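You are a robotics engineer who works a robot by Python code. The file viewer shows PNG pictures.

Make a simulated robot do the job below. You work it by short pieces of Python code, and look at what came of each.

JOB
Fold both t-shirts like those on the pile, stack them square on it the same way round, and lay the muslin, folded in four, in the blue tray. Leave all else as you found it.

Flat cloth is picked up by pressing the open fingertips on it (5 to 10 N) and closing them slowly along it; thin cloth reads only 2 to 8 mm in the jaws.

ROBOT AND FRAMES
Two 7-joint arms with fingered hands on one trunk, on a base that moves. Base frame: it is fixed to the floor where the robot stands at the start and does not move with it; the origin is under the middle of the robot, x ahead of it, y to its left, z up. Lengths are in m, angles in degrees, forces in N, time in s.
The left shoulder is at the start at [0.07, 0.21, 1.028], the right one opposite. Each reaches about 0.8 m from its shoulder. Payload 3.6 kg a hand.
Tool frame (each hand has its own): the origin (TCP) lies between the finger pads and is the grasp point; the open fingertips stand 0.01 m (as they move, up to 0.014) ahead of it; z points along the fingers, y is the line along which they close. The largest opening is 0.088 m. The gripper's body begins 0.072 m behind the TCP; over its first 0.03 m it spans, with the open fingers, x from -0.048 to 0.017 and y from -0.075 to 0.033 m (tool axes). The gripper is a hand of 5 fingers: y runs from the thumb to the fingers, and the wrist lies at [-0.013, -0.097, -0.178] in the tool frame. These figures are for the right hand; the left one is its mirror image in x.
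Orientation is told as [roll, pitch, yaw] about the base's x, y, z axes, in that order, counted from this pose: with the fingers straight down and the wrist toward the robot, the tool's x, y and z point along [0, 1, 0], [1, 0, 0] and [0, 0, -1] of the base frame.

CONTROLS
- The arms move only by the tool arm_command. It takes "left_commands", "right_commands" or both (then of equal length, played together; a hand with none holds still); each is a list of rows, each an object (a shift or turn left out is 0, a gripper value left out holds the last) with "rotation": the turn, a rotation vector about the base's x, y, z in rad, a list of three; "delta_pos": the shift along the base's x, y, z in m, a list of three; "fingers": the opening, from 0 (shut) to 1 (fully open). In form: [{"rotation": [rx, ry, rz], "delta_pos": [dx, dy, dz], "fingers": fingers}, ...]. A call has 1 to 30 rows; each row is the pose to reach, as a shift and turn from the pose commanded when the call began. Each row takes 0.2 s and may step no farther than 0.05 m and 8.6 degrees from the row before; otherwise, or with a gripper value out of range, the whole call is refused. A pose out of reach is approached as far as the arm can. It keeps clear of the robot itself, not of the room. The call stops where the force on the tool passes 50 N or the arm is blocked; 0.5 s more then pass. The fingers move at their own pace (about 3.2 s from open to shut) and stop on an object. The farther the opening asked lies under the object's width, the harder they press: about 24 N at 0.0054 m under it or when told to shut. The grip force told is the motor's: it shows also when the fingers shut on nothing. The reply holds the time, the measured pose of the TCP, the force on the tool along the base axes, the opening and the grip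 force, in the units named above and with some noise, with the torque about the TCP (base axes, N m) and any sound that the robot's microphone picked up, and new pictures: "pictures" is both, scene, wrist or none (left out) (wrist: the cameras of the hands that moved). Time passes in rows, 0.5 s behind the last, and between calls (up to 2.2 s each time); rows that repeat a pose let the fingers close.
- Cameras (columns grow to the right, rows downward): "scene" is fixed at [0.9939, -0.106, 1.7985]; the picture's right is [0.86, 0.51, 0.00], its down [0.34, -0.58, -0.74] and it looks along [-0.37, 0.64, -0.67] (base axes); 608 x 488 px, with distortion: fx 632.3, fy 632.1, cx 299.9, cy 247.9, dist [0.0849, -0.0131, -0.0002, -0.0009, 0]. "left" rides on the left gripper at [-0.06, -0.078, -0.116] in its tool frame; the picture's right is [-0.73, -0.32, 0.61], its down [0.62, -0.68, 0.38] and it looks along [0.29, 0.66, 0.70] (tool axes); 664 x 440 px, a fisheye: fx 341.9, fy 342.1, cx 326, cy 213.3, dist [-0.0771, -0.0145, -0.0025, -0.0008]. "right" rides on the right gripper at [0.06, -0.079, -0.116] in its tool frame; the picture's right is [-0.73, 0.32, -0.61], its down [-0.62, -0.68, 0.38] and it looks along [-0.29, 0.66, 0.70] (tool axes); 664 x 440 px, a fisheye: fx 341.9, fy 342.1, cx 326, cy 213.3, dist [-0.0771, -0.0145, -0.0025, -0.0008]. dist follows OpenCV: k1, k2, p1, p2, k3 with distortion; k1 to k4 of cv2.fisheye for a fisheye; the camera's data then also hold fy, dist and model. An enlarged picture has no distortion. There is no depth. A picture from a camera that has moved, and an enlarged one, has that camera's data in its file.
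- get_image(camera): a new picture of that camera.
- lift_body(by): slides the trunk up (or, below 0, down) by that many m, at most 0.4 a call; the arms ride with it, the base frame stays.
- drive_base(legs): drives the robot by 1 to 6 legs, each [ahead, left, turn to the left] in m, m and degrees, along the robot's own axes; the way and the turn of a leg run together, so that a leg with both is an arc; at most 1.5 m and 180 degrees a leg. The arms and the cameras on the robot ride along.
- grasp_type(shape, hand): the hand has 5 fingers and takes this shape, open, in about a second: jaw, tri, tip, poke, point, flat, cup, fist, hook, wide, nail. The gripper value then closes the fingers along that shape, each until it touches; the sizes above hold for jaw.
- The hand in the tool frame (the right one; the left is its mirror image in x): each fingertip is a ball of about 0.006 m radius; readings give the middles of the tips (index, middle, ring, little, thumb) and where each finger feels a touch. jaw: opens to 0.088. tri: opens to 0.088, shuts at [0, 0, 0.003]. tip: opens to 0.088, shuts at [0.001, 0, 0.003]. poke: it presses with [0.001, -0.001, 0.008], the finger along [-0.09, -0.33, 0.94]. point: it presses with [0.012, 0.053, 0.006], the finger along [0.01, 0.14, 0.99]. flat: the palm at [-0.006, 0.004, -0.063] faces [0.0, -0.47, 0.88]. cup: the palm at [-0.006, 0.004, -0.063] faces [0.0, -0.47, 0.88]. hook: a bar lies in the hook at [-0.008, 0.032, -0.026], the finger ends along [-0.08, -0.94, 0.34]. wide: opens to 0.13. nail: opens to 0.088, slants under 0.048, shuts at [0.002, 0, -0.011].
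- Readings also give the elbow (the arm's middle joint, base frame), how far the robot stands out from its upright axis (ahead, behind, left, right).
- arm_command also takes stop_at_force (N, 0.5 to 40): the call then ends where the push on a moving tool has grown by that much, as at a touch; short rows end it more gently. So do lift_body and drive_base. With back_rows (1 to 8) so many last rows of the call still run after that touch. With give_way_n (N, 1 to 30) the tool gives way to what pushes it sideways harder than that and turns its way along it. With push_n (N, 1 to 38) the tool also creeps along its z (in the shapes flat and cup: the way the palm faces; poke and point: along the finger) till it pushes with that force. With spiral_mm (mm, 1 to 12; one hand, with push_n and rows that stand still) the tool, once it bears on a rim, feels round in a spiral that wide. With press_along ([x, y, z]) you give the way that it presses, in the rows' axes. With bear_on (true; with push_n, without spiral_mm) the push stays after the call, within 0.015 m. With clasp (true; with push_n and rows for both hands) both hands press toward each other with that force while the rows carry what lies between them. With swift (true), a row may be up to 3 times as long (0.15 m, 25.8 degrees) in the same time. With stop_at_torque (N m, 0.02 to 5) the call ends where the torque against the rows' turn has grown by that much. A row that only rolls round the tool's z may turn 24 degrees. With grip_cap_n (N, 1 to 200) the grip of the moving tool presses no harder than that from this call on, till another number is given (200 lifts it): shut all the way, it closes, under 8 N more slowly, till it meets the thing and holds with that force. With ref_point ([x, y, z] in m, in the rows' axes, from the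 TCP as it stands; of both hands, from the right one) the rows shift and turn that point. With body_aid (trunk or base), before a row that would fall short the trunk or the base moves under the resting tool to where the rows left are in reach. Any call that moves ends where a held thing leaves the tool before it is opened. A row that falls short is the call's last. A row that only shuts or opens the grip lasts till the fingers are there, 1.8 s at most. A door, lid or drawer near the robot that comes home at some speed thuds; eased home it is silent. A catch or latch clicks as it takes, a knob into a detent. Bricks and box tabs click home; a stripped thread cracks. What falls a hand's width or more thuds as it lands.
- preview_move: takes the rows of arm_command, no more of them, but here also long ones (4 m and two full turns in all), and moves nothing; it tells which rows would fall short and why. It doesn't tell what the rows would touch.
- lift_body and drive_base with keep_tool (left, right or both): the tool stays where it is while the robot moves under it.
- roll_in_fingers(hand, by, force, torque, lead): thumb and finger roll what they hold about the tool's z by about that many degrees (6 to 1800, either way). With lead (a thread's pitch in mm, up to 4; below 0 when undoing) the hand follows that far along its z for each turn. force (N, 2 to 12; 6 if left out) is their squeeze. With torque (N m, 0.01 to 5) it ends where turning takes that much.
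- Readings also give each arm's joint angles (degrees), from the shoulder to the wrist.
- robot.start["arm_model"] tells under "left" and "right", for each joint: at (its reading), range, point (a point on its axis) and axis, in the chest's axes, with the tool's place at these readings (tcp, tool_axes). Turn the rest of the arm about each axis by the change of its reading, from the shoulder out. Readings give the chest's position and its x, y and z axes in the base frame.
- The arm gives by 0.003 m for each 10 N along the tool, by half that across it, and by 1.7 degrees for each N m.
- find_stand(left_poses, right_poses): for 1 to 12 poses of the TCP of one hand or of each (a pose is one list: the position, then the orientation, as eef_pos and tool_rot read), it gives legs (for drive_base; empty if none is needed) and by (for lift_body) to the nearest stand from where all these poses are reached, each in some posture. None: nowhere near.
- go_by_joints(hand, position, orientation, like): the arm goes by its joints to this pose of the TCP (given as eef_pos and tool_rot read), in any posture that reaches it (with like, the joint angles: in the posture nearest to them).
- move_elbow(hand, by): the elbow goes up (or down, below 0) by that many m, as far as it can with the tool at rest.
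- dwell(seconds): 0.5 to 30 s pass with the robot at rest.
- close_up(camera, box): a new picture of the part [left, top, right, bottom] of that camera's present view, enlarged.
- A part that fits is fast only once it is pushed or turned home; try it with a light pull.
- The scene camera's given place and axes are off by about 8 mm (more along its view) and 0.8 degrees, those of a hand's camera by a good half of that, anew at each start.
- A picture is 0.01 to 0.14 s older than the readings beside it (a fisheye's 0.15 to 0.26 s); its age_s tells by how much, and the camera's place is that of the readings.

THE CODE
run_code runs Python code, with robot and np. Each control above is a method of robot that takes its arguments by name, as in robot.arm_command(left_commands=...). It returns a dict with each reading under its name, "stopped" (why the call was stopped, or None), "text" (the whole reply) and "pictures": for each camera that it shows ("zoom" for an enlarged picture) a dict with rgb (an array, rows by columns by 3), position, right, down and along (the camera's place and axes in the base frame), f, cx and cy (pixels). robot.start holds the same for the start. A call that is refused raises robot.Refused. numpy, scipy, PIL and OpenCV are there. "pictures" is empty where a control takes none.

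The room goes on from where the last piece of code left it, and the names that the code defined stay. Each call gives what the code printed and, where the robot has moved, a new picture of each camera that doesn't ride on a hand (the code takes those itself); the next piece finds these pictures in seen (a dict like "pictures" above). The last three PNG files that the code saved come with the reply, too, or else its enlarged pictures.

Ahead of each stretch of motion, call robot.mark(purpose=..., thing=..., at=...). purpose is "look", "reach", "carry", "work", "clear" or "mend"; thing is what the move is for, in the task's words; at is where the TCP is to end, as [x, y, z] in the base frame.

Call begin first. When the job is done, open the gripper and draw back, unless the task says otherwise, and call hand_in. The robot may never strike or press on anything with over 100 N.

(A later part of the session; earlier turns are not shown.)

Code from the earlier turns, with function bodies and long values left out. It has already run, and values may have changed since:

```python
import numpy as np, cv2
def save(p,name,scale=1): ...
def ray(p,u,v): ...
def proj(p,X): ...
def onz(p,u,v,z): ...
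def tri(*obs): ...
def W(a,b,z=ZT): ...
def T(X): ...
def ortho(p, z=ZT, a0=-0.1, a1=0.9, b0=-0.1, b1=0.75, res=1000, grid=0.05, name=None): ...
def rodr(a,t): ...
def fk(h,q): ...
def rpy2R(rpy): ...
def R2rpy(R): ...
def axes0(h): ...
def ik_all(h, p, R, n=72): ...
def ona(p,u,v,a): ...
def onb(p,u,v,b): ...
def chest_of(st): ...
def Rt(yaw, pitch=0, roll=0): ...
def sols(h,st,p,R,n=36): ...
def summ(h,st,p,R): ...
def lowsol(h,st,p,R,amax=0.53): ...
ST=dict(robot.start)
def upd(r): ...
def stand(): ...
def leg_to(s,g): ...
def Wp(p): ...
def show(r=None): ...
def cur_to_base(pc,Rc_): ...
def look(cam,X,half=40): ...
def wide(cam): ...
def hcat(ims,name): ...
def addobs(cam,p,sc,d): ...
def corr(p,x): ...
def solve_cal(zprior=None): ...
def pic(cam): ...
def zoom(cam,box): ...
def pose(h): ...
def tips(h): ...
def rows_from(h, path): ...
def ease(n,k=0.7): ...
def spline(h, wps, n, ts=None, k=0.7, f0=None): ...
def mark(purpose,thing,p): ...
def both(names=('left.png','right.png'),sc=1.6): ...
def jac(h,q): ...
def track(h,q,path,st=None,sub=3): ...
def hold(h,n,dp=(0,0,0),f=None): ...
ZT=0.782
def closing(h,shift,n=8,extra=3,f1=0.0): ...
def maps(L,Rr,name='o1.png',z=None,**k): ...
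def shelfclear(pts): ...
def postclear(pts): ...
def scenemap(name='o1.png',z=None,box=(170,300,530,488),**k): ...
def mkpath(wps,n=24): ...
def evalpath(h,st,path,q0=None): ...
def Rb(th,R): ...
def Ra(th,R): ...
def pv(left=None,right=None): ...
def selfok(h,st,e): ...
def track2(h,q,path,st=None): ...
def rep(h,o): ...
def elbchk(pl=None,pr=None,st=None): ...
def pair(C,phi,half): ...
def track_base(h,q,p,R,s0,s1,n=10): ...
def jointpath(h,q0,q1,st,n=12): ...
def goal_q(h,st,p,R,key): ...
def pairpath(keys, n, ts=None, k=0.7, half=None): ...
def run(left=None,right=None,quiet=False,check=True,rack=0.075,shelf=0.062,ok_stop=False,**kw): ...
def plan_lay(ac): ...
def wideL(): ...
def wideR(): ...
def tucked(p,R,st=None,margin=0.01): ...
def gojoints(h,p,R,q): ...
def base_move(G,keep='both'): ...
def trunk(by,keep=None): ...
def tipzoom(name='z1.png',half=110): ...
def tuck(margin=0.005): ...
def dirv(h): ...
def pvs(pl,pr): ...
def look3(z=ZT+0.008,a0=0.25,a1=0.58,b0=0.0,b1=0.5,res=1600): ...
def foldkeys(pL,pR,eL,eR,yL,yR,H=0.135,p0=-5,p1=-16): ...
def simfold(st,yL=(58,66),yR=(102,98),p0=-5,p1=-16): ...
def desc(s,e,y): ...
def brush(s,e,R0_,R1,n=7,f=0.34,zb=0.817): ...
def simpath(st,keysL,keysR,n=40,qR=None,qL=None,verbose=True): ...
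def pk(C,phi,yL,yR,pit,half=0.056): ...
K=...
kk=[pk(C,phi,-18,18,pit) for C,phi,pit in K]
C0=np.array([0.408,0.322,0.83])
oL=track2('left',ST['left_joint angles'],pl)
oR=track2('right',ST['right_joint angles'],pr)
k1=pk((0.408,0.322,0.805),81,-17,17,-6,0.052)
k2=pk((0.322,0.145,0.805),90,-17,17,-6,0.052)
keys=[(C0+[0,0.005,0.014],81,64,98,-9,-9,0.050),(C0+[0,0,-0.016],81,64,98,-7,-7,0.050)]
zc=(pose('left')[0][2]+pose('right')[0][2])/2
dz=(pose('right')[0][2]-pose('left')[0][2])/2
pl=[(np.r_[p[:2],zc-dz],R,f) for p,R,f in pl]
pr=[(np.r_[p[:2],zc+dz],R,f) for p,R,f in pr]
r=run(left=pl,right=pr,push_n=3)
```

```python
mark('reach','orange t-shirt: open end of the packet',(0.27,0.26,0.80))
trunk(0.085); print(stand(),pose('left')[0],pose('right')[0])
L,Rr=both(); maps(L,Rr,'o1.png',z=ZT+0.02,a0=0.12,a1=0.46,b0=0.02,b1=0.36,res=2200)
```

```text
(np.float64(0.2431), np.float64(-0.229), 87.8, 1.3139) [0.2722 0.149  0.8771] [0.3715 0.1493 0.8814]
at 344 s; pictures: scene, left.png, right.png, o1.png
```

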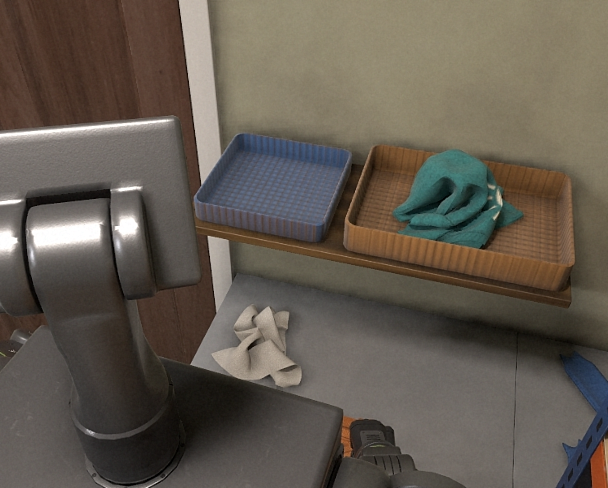

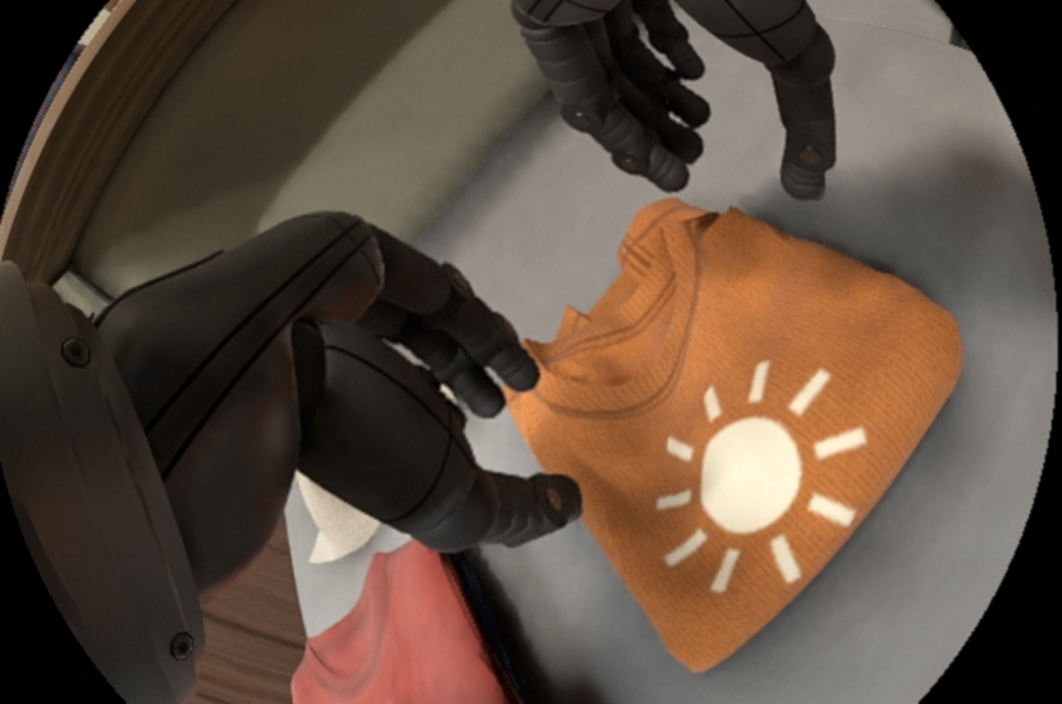

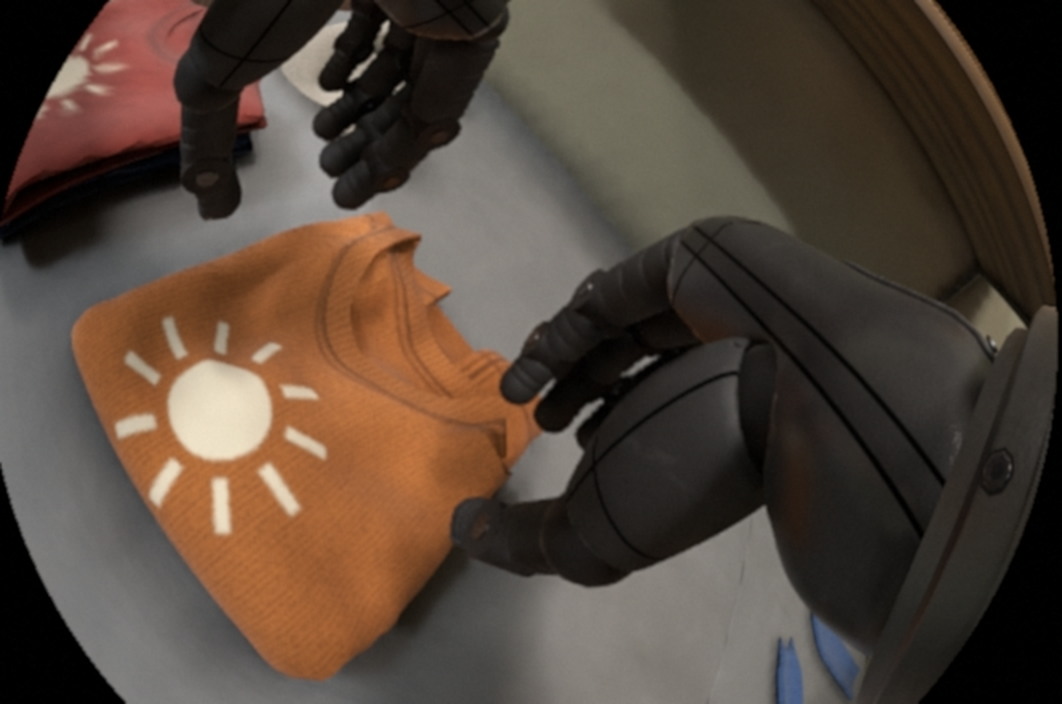

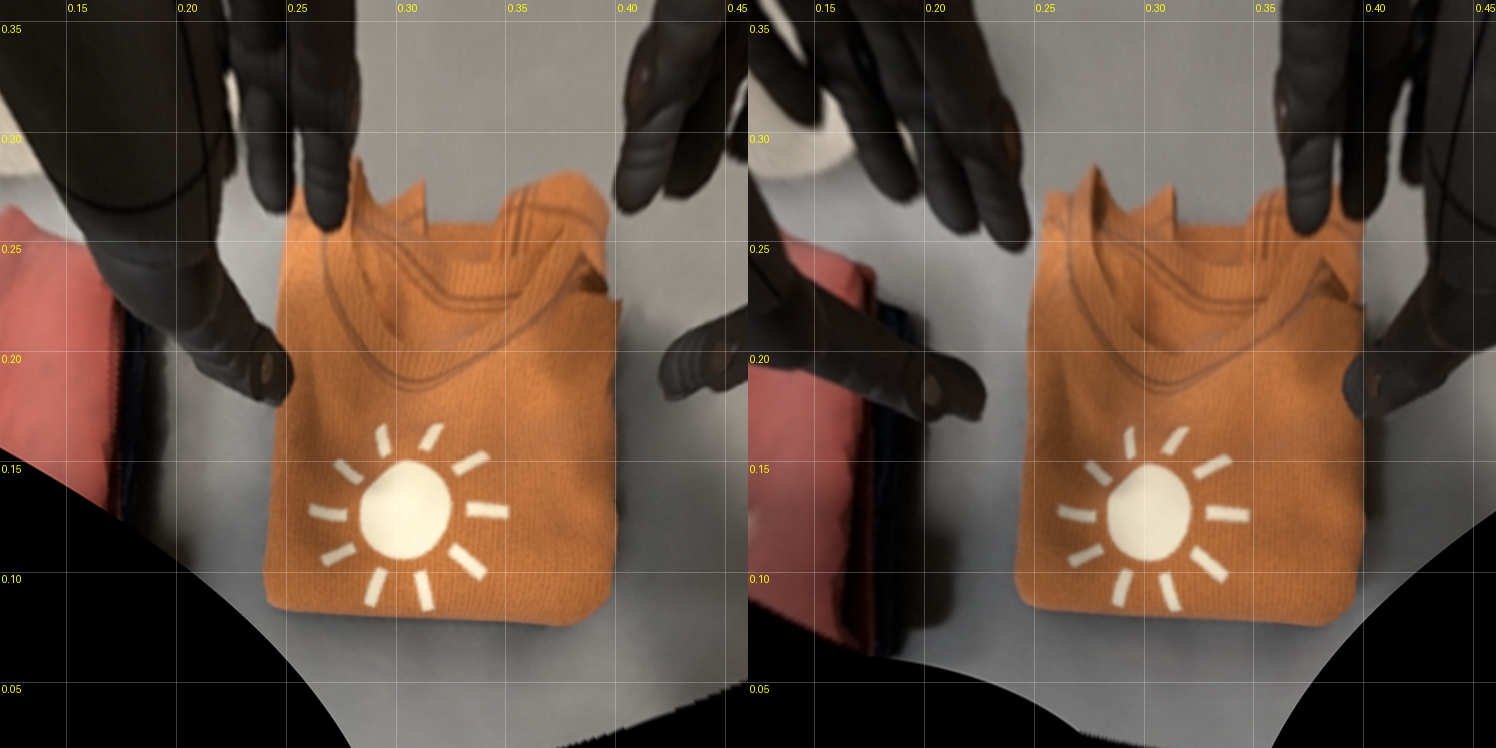

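```python
for yl,yr,pit in ((10,170,5),(20,160,5),(20,160,-3),(30,150,0)):
    print(yl,yr,pit)
    kL=[((0.258,0.20,0.86),Rt(yl,pit)),((0.258,0.21,0.80),Rt(yl,pit)),((0.258,0.20,0.95),Rt(yl,pit)),((0.036,0.14,0.96),Rt(yl,pit)),((0.036,0.18,0.85),Rt(yl,pit))]
    kR=[(np.array(p)+[0.127,0,0],Rt(yr,pit)) for p,R in kL]
    pl=spline('left',[(kL[0][0],kL[0][1],0.45)],14); pr=spline('right',[(kR[0][0],kR[0][1],0.45)],14)
    oL=track2('left',ST['left_joint angles'],pl); oR=track2('right',ST['right_joint angles'],pr); rep('left',oL); rep('right',oR); print('   ',pvs(pl,pr))
    simpath(stand(),kL,kR,32,qR=oR[-1][0],qL=oL[-1][0])
```

```text
10 170 5
  left shelf 0.142 rack 0.386 q6 -74 q4 90..112 flags [] end [  87   13 -141   90   67   -7   21] [0.   0.15 1.27]
  right shelf 0.144 rack 0.034 q6 -70 q4 93..121 flags [] end [ 20  31 -38  93  61 -70 -53] [ 0.6  -0.06  1.06]
    every row is in reach
  left shelf 0.128 rack 0.417 q6 -22 q4 76..121 flags [] end [  78   53 -130   97  117  -18  -64] [-0.19  0.05  1.26]
  right shelf 0.127 rack 0.012 q6 -80 q4 79..110 flags [] end [ 31   7 -63  81  45 -62 -28] [0.48 0.   1.06]
20 160 5
  left shelf 0.158 rack 0.386 q6 -75 q4 93..112 flags [] end [  76   22 -123   93   53  -23   28] [-0.05  0.13  1.23]
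  right shelf 0.157 rack 0.041 q6 -68 q4 96..121 flags [] end [ 16  30 -35  96  55 -68 -43] [ 0.6  -0.08  1.06]
    every row is in reach
  left shelf 0.138 rack 0.416 q6 -29 q4 79..124 flags [] end [  82   53 -137  100  102   -9  -39] [-0.19  0.05  1.27]
  right shelf 0.137 rack 0.023 q6 -80 q4 82..113 flags [] end [ 30   8 -63  84  38 -60 -15] [ 0.48 -0.01  1.05]
20 160 -3
  left shelf 0.169 rack 0.386 q6 -74 q4 95..112 flags [] end [  74   26 -125   95   33  -15   45] [-0.06  0.12  1.22]
  right shelf 0.170 rack 0.026 q6 -60 q4 95..121 flags [] end [ 14  34 -35  95  65 -60 -49] [ 0.62 -0.09  1.06]
    every row is in reach
  left shelf 0.145 rack 0.433 q6 -19 q4 80..122 flags [] end [  66   60 -117   98  124  -13  -71] [-0.21  0.01  1.23]
  right shelf 0.145 rack 0.006 q6 -75 q4 81..115 flags [] end [ 21   8 -53  86  37 -56 -25] [ 0.48 -0.04  1.03]
30 150 0
  left shelf 0.181 rack 0.385 q6 -75 q4 97..112 flags [] end [  67   28 -114   97   32  -29   46] [-0.07  0.11  1.19]
  right shelf 0.180 rack 0.040 q6 -61 q4 99..121 flags [] end [ 11  31 -31  99  52 -61 -36] [ 0.6  -0.1   1.05]
    every row is in reach
  left shelf 0.153 rack 0.423 q6 -35 q4 83..126 flags [] end [  78   57 -133  102   49   -4   17] [-0.2   0.03  1.26]
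  right shelf 0.153 rack 0.021 q6 -80 q4 85..117 flags [] end [ 20   7 -54  88  26 -58 -10] [ 0.48 -0.05  1.03]
at 344 s; pictures: scene
```

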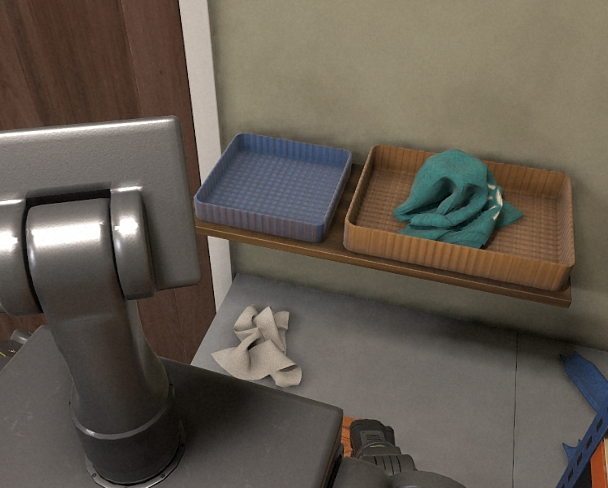

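```python
def lowq(h,st,p,R):
    so=[x for x in sols(h,st,p,R,180) if x[1][5]<0 and x[3]>4 and abs(x[0])<100 and selfok(h,st,x[2])]
    return min(so,key=lambda x:x[2][2])
for st in [(0.13,-0.285,88,1.30),(0.13,-0.285,80,1.30),(0.15,-0.275,88,1.30),(0.15,-0.275,96,1.30)]:
  for yl,yr,pit in ((20,160,3),(30,150,0)):
    print(st,yl,yr,pit)
    kL=[((0.258,0.20,0.86),Rt(yl,pit)),((0.258,0.21,0.80),Rt(yl,pit)),((0.258,0.20,0.95),Rt(yl,pit)),((0.036,0.14,0.96),Rt(yl,pit)),((0.036,0.18,0.85),Rt(yl,pit))]
    kR=[(np.array(p)+[0.127,0,0],Rt(yr,pit)) for p,R in kL]
    try:
        x=tucked(kR[0][0],kR[0][1],st=st); y=lowq('right',st,kR[0][0],kR[0][1]); print('   tucked',np.round(x[2],2),np.round(x[1]),'low',np.round(y[2],2),np.round(y[1]))
        simpath(st,kL,kR,32,qR=y[1])
    except Exception as e: print(e)
```

```text
(0.13, -0.285, 88, 1.3) 20 160 3
   tucked [ 0.49 -0.11  1.06] [ 20.  30. -18.  79.  64. -77. -66.] low [ 0.49 -0.11  1.06] [ 20.  30. -18.  79.  64. -77. -66.]
  left shelf 0.139 rack 0.420 q6 -80 q4 49..116 flags [] end [ 20  28 -37  92  55 -65 -40] [-0.2  -0.09  1.05]
  right shelf 0.139 rack 0.078 q6 -80 q4 64..110 flags [] end [ 27  18 -47  85  50 -64 -34] [ 0.42 -0.07  1.04]
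(0.13, -0.285, 88, 1.3) 30 150 0
   tucked [ 0.47 -0.13  1.04] [ 15.  25.  -7.  83.  58. -76. -61.] low [ 0.47 -0.13  1.04] [ 15.  25.  -7.  83.  58. -76. -61.]
  left shelf 0.153 rack 0.423 q6 -80 q4 56..119 flags [] end [ 13  25 -29  95  48 -63 -33] [-0.19 -0.12  1.03]
  right shelf 0.153 rack 0.102 q6 -80 q4 68..114 flags [] end [ 21  17 -41  90  42 -61 -26] [ 0.42 -0.1   1.03]
(0.13, -0.285, 80, 1.3) 20 160 3
   tucked [ 0.49 -0.11  1.06] [ 30.  23. -27.  71.  63. -76. -68.] low [ 0.49 -0.11  1.06] [ 30.  23. -27.  71.  63. -76. -68.]
  left shelf 0.139 rack 0.420 q6 -80 q4 62..122 flags [] end [ 11  35 -28  98  56 -62 -37] [-0.21 -0.08  1.05]
  right shelf 0.139 rack 0.088 q6 -80 q4 53..102 flags [] end [ 32  10 -52  77  51 -64 -39] [ 0.41 -0.08  1.05]
(0.13, -0.285, 80, 1.3) 30 150 0
   tucked [ 0.46 -0.13  1.04] [ 23.  18. -15.  76.  55. -76. -63.] low [ 0.46 -0.13  1.04] [ 23.  18. -15.  76.  55. -76. -63.]
  left shelf 0.153 rack 0.423 q6 -80 q4 67..125 flags [] end [  4  31 -20 101  49 -61 -31] [-0.2  -0.11  1.04]
  right shelf 0.153 rack 0.108 q6 -80 q4 59..107 flags [] end [ 26   9 -46  82  42 -62 -31] [ 0.4  -0.11  1.03]
(0.15, -0.275, 88, 1.3) 20 160 3
   tucked [ 0.51 -0.11  1.05] [ 18.  29. -17.  84.  62. -77. -62.] low [ 0.51 -0.11  1.05] [ 18.  29. -17.  84.  62. -77. -62.]
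  left shelf 0.139 rack 0.420 q6 -80 q4 57..118 flags [] end [ 19  33 -38  94  58 -63 -40] [-0.2  -0.09  1.06]
  right shelf 0.139 rack 0.066 q6 -80 q4 69..111 flags [] end [ 28  18 -51  87  48 -62 -30] [ 0.44 -0.06  1.04]
(0.15, -0.275, 88, 1.3) 30 150 0
   tucked [ 0.48 -0.13  1.03] [ 12.  23.  -8.  88.  55. -76. -58.] low [ 0.48 -0.13  1.03] [ 12.  23.  -8.  88.  55. -76. -58.]
  left shelf 0.153 rack 0.423 q6 -80 q4 63..122 flags [] end [ 11  28 -27  98  50 -62 -35] [-0.19 -0.12  1.03]
  right shelf 0.153 rack 0.092 q6 -80 q4 73..115 flags [] end [ 20  15 -43  91  39 -61 -23] [ 0.43 -0.09  1.03]
(0.15, -0.275, 96, 1.3) 20 160 3
   tucked [ 0.51 -0.11  1.05] [  7.  33.  -6.  90.  63. -77. -62.] low [ 0.51 -0.11  1.05] [  7.  33.  -6.  90.  63. -77. -62.]
  left shelf 0.139 rack 0.420 q6 -73 q4 43..111 flags [] end [ 31  28 -52  87  62 -60 -40] [-0.21 -0.08  1.07]
  right shelf 0.139 rack 0.061 q6 -80 q4 76..118 flags [] end [ 21  25 -43  94  47 -62 -27] [ 0.45 -0.05  1.04]
(0.15, -0.275, 96, 1.3) 30 150 0
   tucked [ 0.49 -0.13  1.03] [  2.  26.   4.  94.  57. -76. -57.] low [ 0.49 -0.13  1.03] [  2.  26.   4.  94.  57. -76. -57.]
  left shelf 0.153 rack 0.423 q6 -73 q4 51..115 flags [] end [ 24  28 -46  91  55 -57 -31] [-0.2  -0.11  1.05]
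  right shelf 0.153 rack 0.092 q6 -80 q4 80..121 flags [] end [ 15  23 -38  98  38 -60 -18] [ 0.45 -0.08  1.03]
at 344 s; pictures: none, as the robot has not moved
```

```python
mark('reach','orange t-shirt: stand for taking the packet by its sides',(0.258,0.21,0.80))
base_move((0.13,-0.287,86),keep=None); print(stand(),pose('left')[0],pose('right')[0])
hL=(np.array([0.256,0.205,0.85]),Rt(25,0)); hR=(np.array([0.387,0.205,0.85]),Rt(155,0))
pl=spline('left',[(hL[0],hL[1],0.5)],12); pr=spline('right',[(hR[0],hR[1],0.5)],12)
oL=track2('left',ST['left_joint angles'],pl); oR=track2('right',ST['right_joint angles'],pr); rep('left',oL); rep('right',oR); print('   ',pvs(pl,pr))
L,Rr=both(); maps(L,Rr,'o1.png',z=0.815,a0=-0.04,a1=0.44,b0=0.0,b1=0.33,res=1700)
```

```text
(np.float64(0.1256), np.float64(-0.2905), 85.7, 1.3139) [0.1707 0.0903 0.8774] [0.2701 0.0872 0.8816]
  left shelf 0.172 rack 0.427 q6 -74 q4 65..110 flags [] end [  71    4 -121   65   69  -17   22] [-0.05  0.08  1.2 ]
  right shelf 0.172 rack 0.111 q6 -65 q4 71..120 flags [] end [ 26  33 -30  71  74 -65 -66] [ 0.5  -0.11  1.09]
    every row is in reach
at 346 s; pictures: scene, left.png, right.png, o1.png
```

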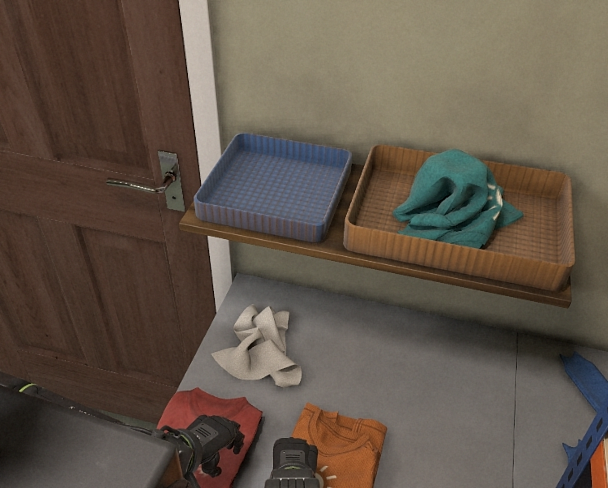

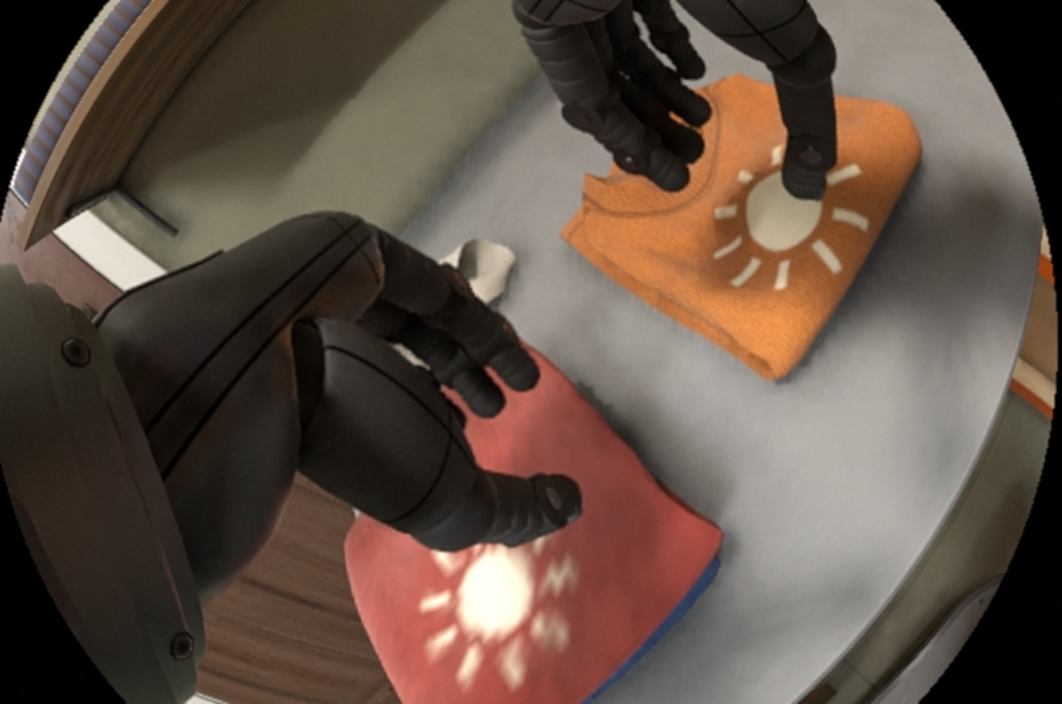

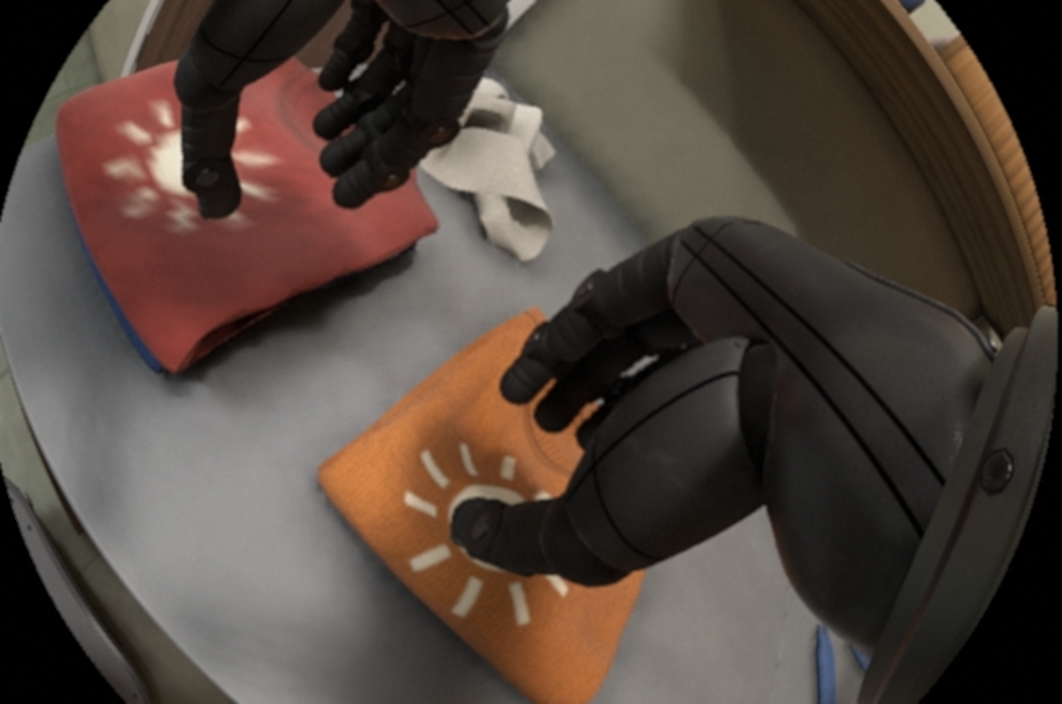

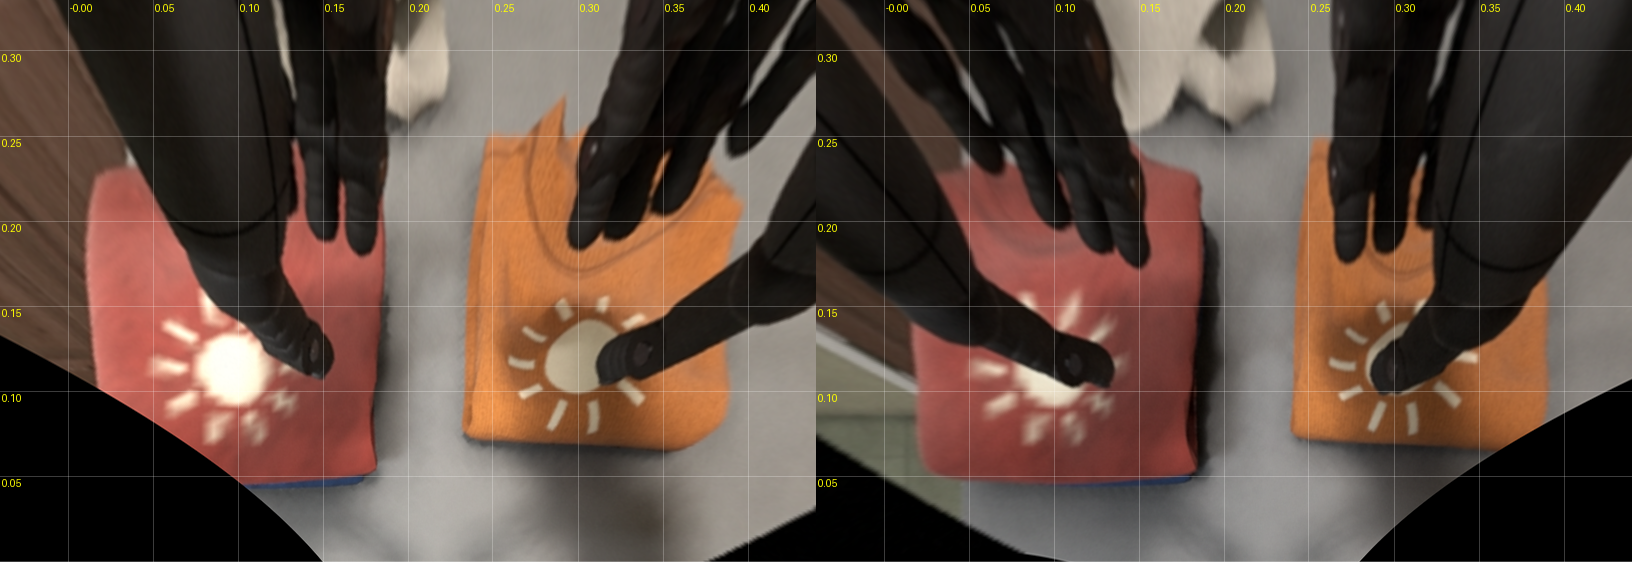

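```python
RL=Rt(24,-9); RR=Rt(156,-9)
pl=spline('left',[((0.245,0.19,0.862),Rt(30,-9),0.46),((0.258,0.207,0.822),RL,0.46)],13)
pr=spline('right',[((0.378,0.19,0.862),Rt(150,-9),0.46),((0.387,0.207,0.822),RR,0.46)],13)
oL=track2('left',ST['left_joint angles'],pl); oR=track2('right',ST['right_joint angles'],pr); rep('left',oL); rep('right',oR); t=pvs(pl,pr); print('   ',t)
kL=[((0.258,0.207,0.822),RL),((0.258,0.207,0.798),RL),((0.258,0.207,0.85),RL)]; kR=[(np.array(p)+[0.127,0,0],RR) for p,R in kL]
simpath(stand(),kL,kR,12,qR=oR[-1][0],qL=oL[-1][0])
mark('reach','orange t-shirt: side edges of the packet',(0.258,0.207,0.80))
r=run(left=pl,right=pr); print(tips('left'),tips('right'))
L,Rr=both()
```

```text
left shelf 0.199 rack 0.443 q6 -74 q4 61..110 flags [] end [  66    4 -123   61   37   -4   50] [-0.05  0.07  1.18]
  right shelf 0.201 rack 0.094 q6 -61 q4 59..120 flags [] end [ 26  30 -29  59  86 -61 -83] [ 0.49 -0.11  1.08]
    every row is in reach
  left shelf 0.187 rack 0.443 q6 -8 q4 53..68 flags [] end [  70    7 -122   68   37   -8   50] [-0.07  0.08  1.2 ]
  right shelf 0.187 rack 0.114 q6 -62 q4 52..66 flags [] end [ 25  33 -29  66  86 -62 -77] [ 0.51 -0.11  1.08]
stopped: None t 349.1
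left [0.2581 0.2073 0.8225] [-0.2 -9.2 23.9] F [ 0.1  0.1 -0.6] w 0.0394 g 0.2 elb [-0.06  0.07  1.17] q [  66    6 -121   63   36   -6   47]
right [0.3874 0.2066 0.8217] [  0.3  -9.2 155.9] F [ 1.3 -0.7  0.9] w 0.0384 g 0.0 elb [ 0.5  -0.11  1.08] q [ 24  32 -29  62  87 -61 -82]
stand [ 0.126 -0.29  85.7    1.314] out [0.57, 0.27, 0.29, 0.43]
[[0.28430536 0.21387015 0.82389002]
 [0.27807109 0.22576417 0.82369996]
 [0.27274795 0.23873273 0.82756269]
 [0.26742406 0.24953668 0.8374698 ]
 [0.23368826 0.19811066 0.81503521]] [[0.36147476 0.21270177 0.82282267]
 [0.3671782  0.22559152 0.8218454 ]
 [0.37268369 0.23728049 0.82528162]
 [0.37881881 0.25069752 0.8354154 ]
 [0.41124815 0.19569763 0.81471901]]
at 349 s; pictures: scene, left.png, right.png
```

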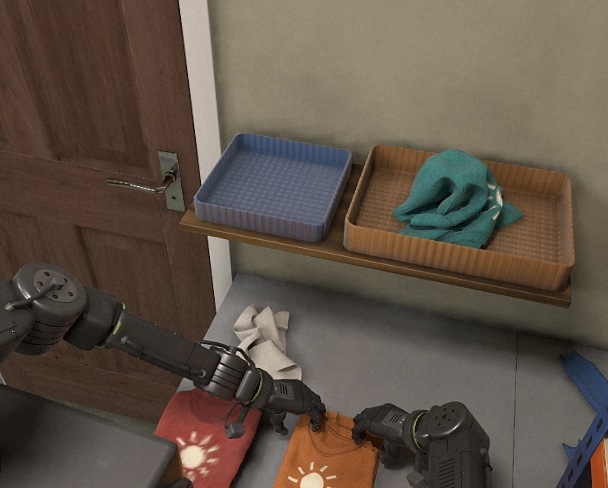

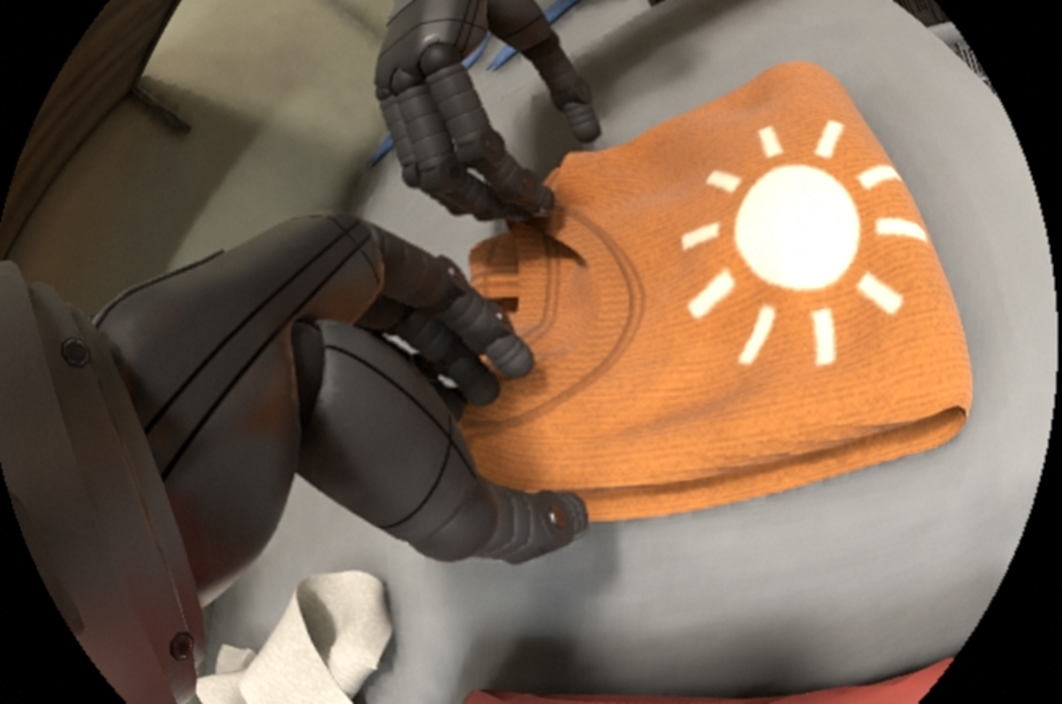

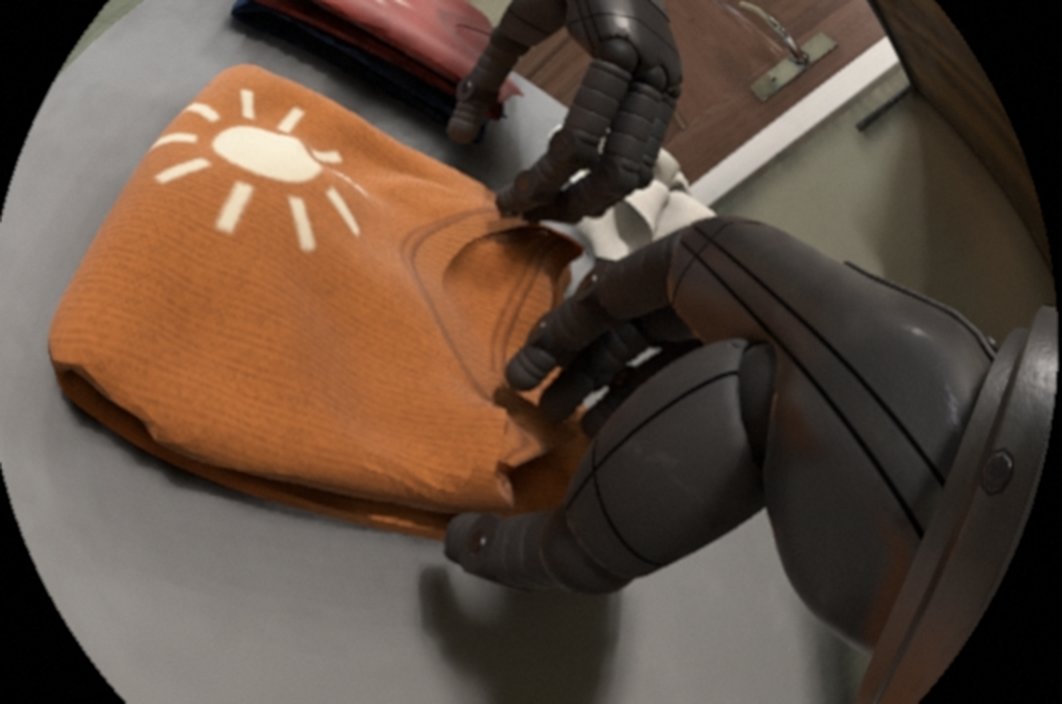

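```python
mark('work','orange t-shirt: pinch both side edges of the packet',(0.269,0.21,0.796))
pl=spline('left',[((0.258,0.204,0.803),None,None)],4); pr=spline('right',[((0.386,0.201,0.803),None,None)],4)
r=run(left=pl,right=pr,quiet=True); print(r['left_force'],r['right_force'])
r=run(left=hold('left',4,(0,0,-0.003)),right=hold('right',4,(0,0,-0.003)),push_n=5,quiet=True,check=False); print(pose('left')[0],pose('right')[0],r['left_force'],r['right_force']); print(tips('left')[:,2],tips('right')[:,2])
L,Rr=both()
```

```text
[0.1, 0.4, -0.6] [1.0, -0.6, 0.8]
[0.2593 0.2042 0.7948] [0.3847 0.201  0.7981] [-1.4, 0.0, 5.5] [1.3, 0.7, 0.5]
[0.79619002 0.79577928 0.79986269 0.8097698  0.7885072 ] [0.79916838 0.7982153  0.80167421 0.8118336  0.79116442]
at 352 s; pictures: scene, left.png, right.png
```

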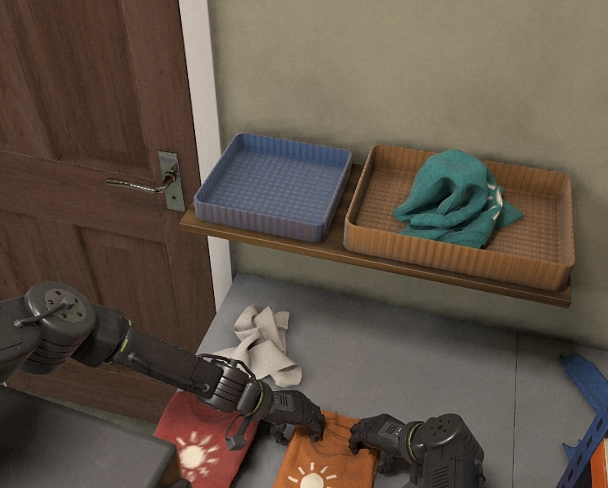

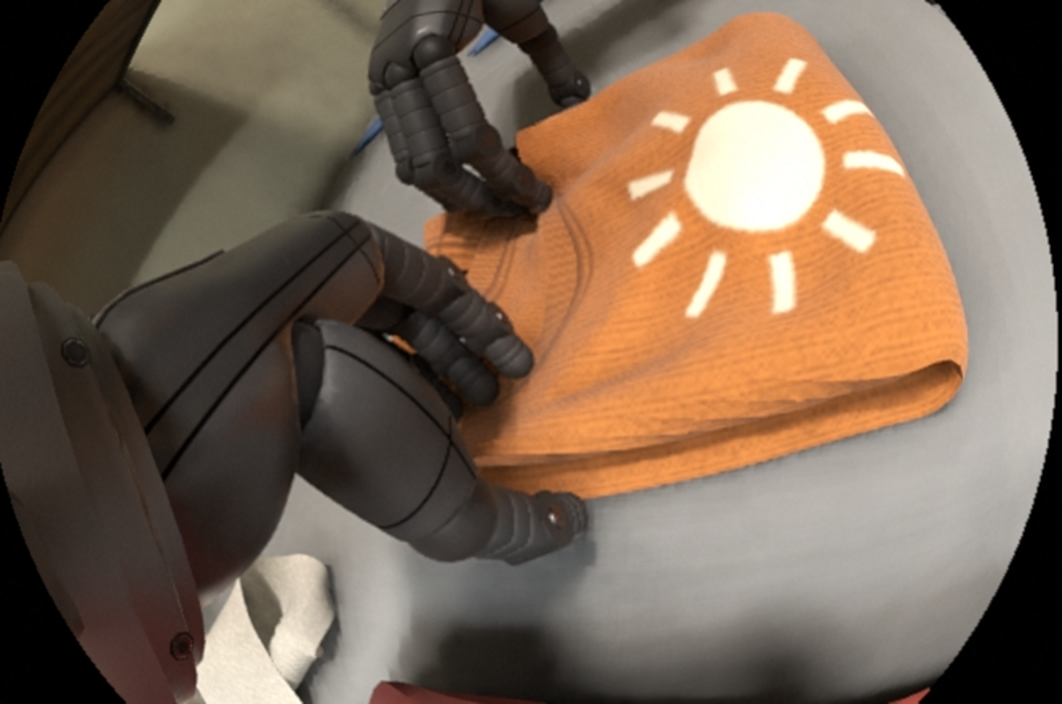

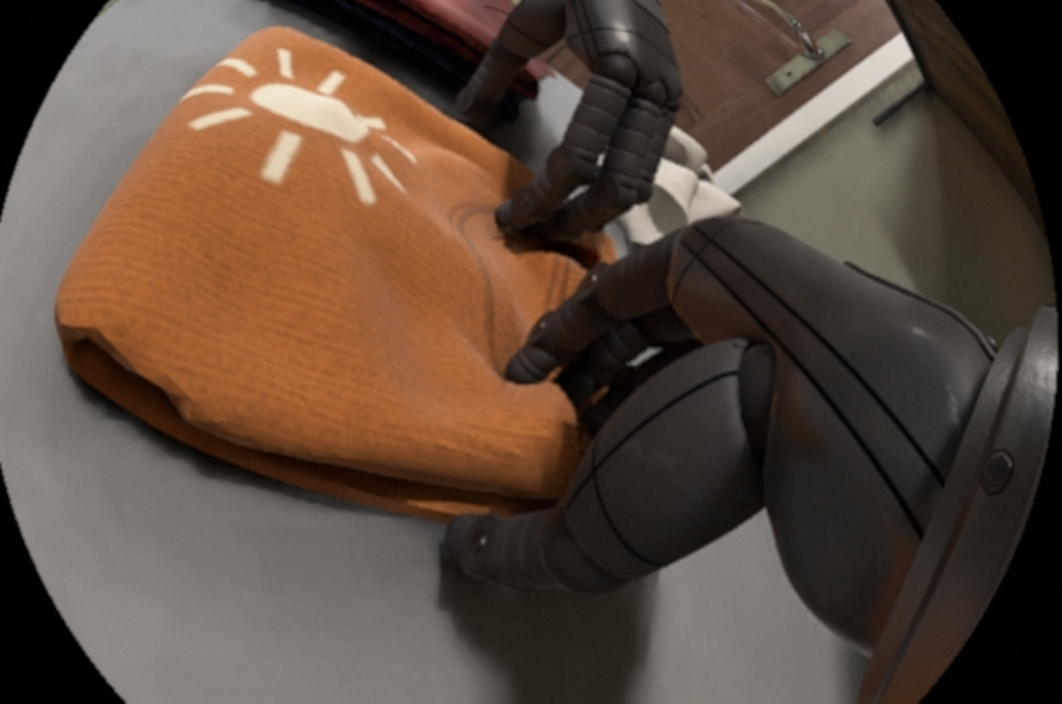

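```python
dn=np.array([0,0,-0.003])
cl_=hold('left',2)+closing('left',0.012*dirv('left')+dn*0.6,n=9)
cr_=hold('right',2,dn)+[(p+dn,R,f) for p,R,f in closing('right',0.011*dirv('right')+dn*0.6,n=9)]
print(pvs(cl_,cr_))
r=run(left=cl_,right=cr_,push_n=5,check=False,ok_stop=True)
if not r.get('stopped'):
    a_,b_=pose('left')[0],pose('right')[0]
    mark('carry','orange t-shirt: lift the packet',np.r_[a_[:2],0.835])
    r=run(left=spline('left',[(np.r_[a_[:2],0.835],None,None)],6),right=spline('right',[(np.r_[b_[:2],0.835],None,None)],6))
L,Rr=both()
```

```text
every row is in reach
stopped: None t 355.4
left [0.27   0.2081 0.7952] [-0.2 -9.3 23.9] F [-0.6 -0.8  5.2] w 0.0085 g 23.7 elb [-0.03  0.06  1.16] q [  62   -1 -126   51   39    0   49]
right [0.3752 0.2057 0.7952] [ 1.000e-01 -9.300e+00  1.559e+02] F [2.  0.5 5.2] w 0.0077 g 23.9 elb [ 0.48 -0.1   1.07] q [ 25  28 -29  55  87 -59 -87]
stand [ 0.126 -0.291 85.7    1.314] out [0.56, 0.27, 0.27, 0.41]
stopped: None t 358.2
left [0.2696 0.2089 0.8332] [-0.2 -9.2 24. ] F [ 0.4  0.6 -1.2] w 0.0009 g 24.1 elb [-0.06  0.07  1.18] q [  67    4 -122   63   38   -7   48]
right [0.3747 0.2058 0.8332] [  0.3  -9.2 155.9] F [ 0.2 -1.1 -1. ] w 0.0058 g 24.0 elb [ 0.5  -0.12  1.08] q [ 23  32 -29  67  85 -60 -78]
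stand [ 0.126 -0.29  85.7    1.314] out [0.56, 0.27, 0.28, 0.44]
at 358 s; pictures: scene, left.png, right.png
```

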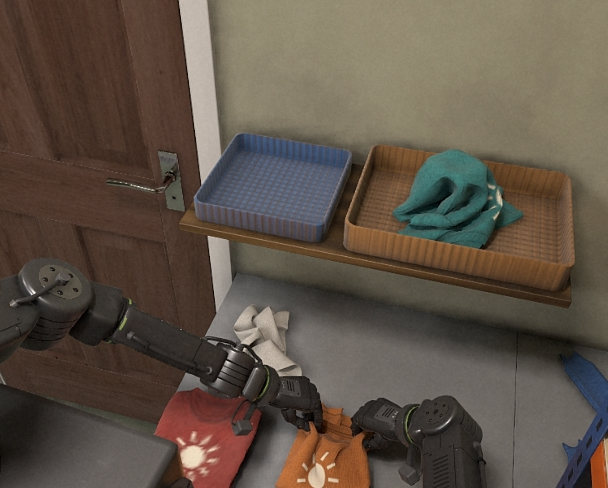

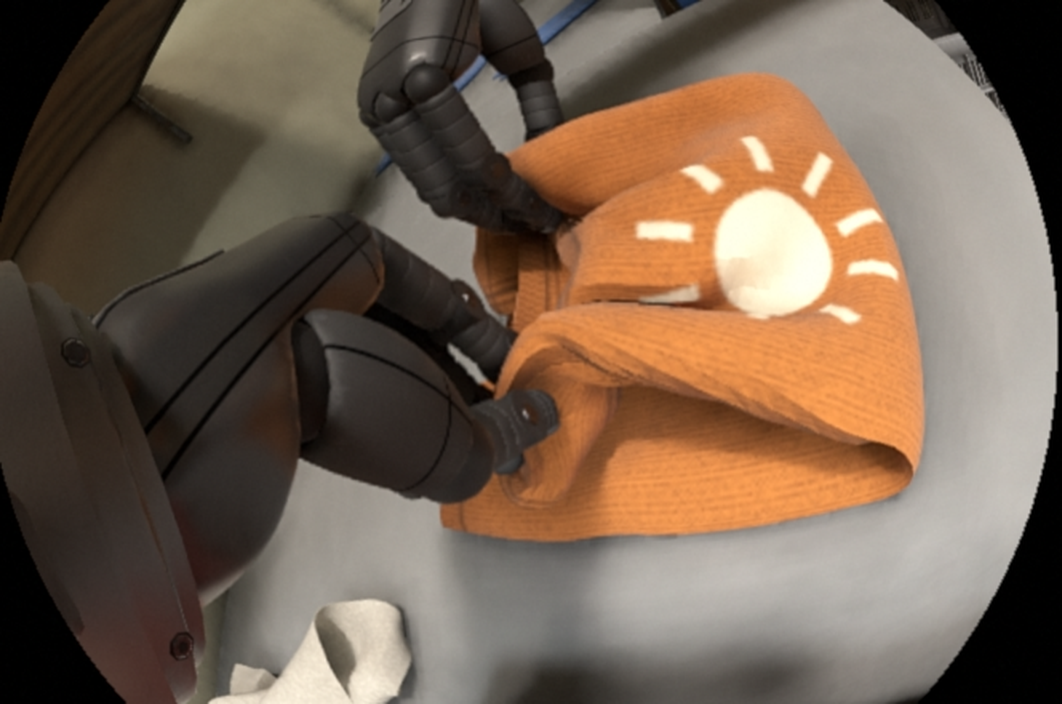

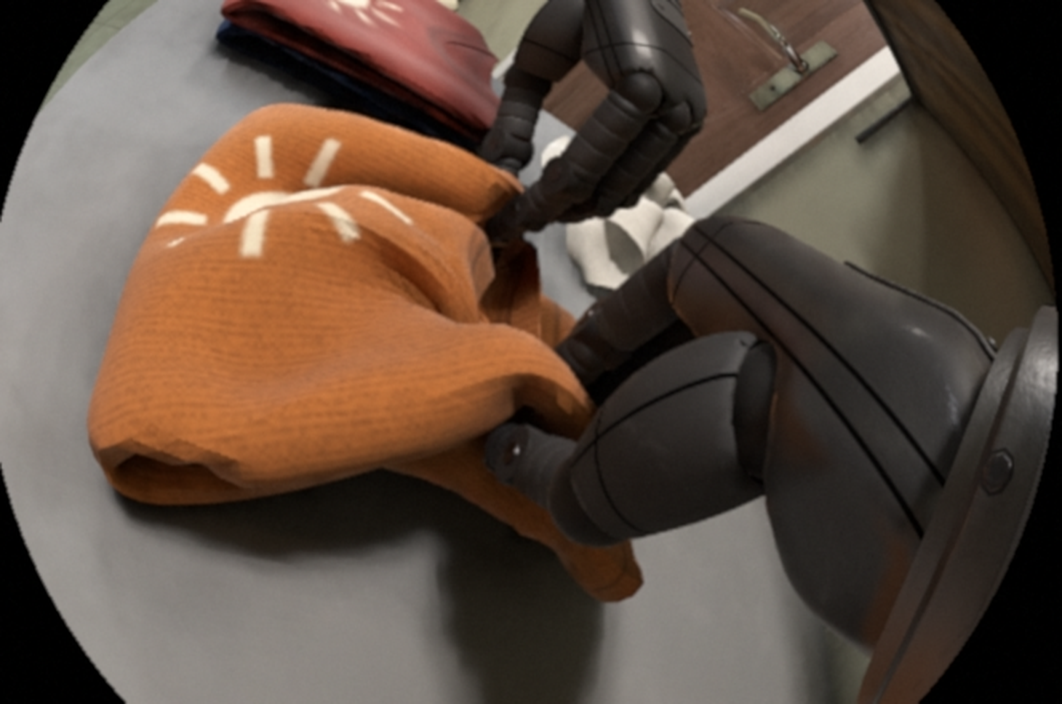

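```python
RL=Rt(24,-22); RR=Rt(156,-22)
pl=spline('left',[((0.268,0.208,0.812),Rt(24,-13),0.0),((0.262,0.207,0.809),Rt(24,-18),0.25),((0.255,0.205,0.809),RL,0.5)],11,ts=[0.35,0.65,1],k=0.3)+[(np.array((0.255,0.205,0.809)),RL,0.5)]
pr=spline('right',[((0.376,0.205,0.812),Rt(156,-13),0.0),((0.382,0.203,0.809),Rt(156,-18),0.25),((0.389,0.201,0.809),RR,0.5)],11,ts=[0.35,0.65,1],k=0.3)+[(np.array((0.389,0.201,0.809)),RR,0.5)]
oL=track2('left',ST['left_joint angles'],pl); oR=track2('right',ST['right_joint angles'],pr); rep('left',oL); rep('right',oR); t=pvs(pl,pr); print('   ',t)
mark('mend','orange t-shirt: set the top half back to grip all layers',(0.255,0.205,0.809))
r=run(left=pl,right=pr); print(tips('left'),tips('right'))
L,Rr=both()
```

```text
left shelf 0.198 rack 0.434 q6 -4 q4 56..59 flags [] end [  50   11 -100   58   24    4   36] [-0.09  0.03  1.11]
  right shelf 0.201 rack 0.081 q6 -66 q4 46..62 flags [] end [  25   26  -21   46   99  -66 -103] [ 0.48 -0.1   1.07]
    every row is in reach
stopped: None t 360.9
left [0.2543 0.2041 0.8092] [  0.1 -21.8  23.8] F [ 0.6  0.3 -2.3] w 0.042 g 0.1 elb [-0.1   0.03  1.11] q [ 49  12 -99  60  22   2  37]
right [0.3885 0.2007 0.8089] [ -0.4 -21.9 156.3] F [ 2.3 -1.1  0. ] w 0.0422 g 0.1 elb [ 0.48 -0.11  1.07] q [  23   27  -20   50   99  -66 -102]
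stand [ 0.126 -0.29  85.7    1.314] out [0.56, 0.27, 0.32, 0.44]
[[0.28090612 0.21004782 0.81665571]
 [0.27523666 0.2244879  0.81694079]
 [0.26851171 0.23506804 0.81976492]
 [0.26132569 0.24641646 0.82933125]
 [0.2307561  0.19448344 0.79763294]] [[0.36128759 0.20699253 0.81623001]
 [0.36756194 0.21985348 0.8163217 ]
 [0.37375863 0.23261721 0.819551  ]
 [0.38105437 0.24287632 0.82993284]
 [0.41133095 0.19026091 0.79600414]]
at 361 s; pictures: scene, left.png, right.png
```

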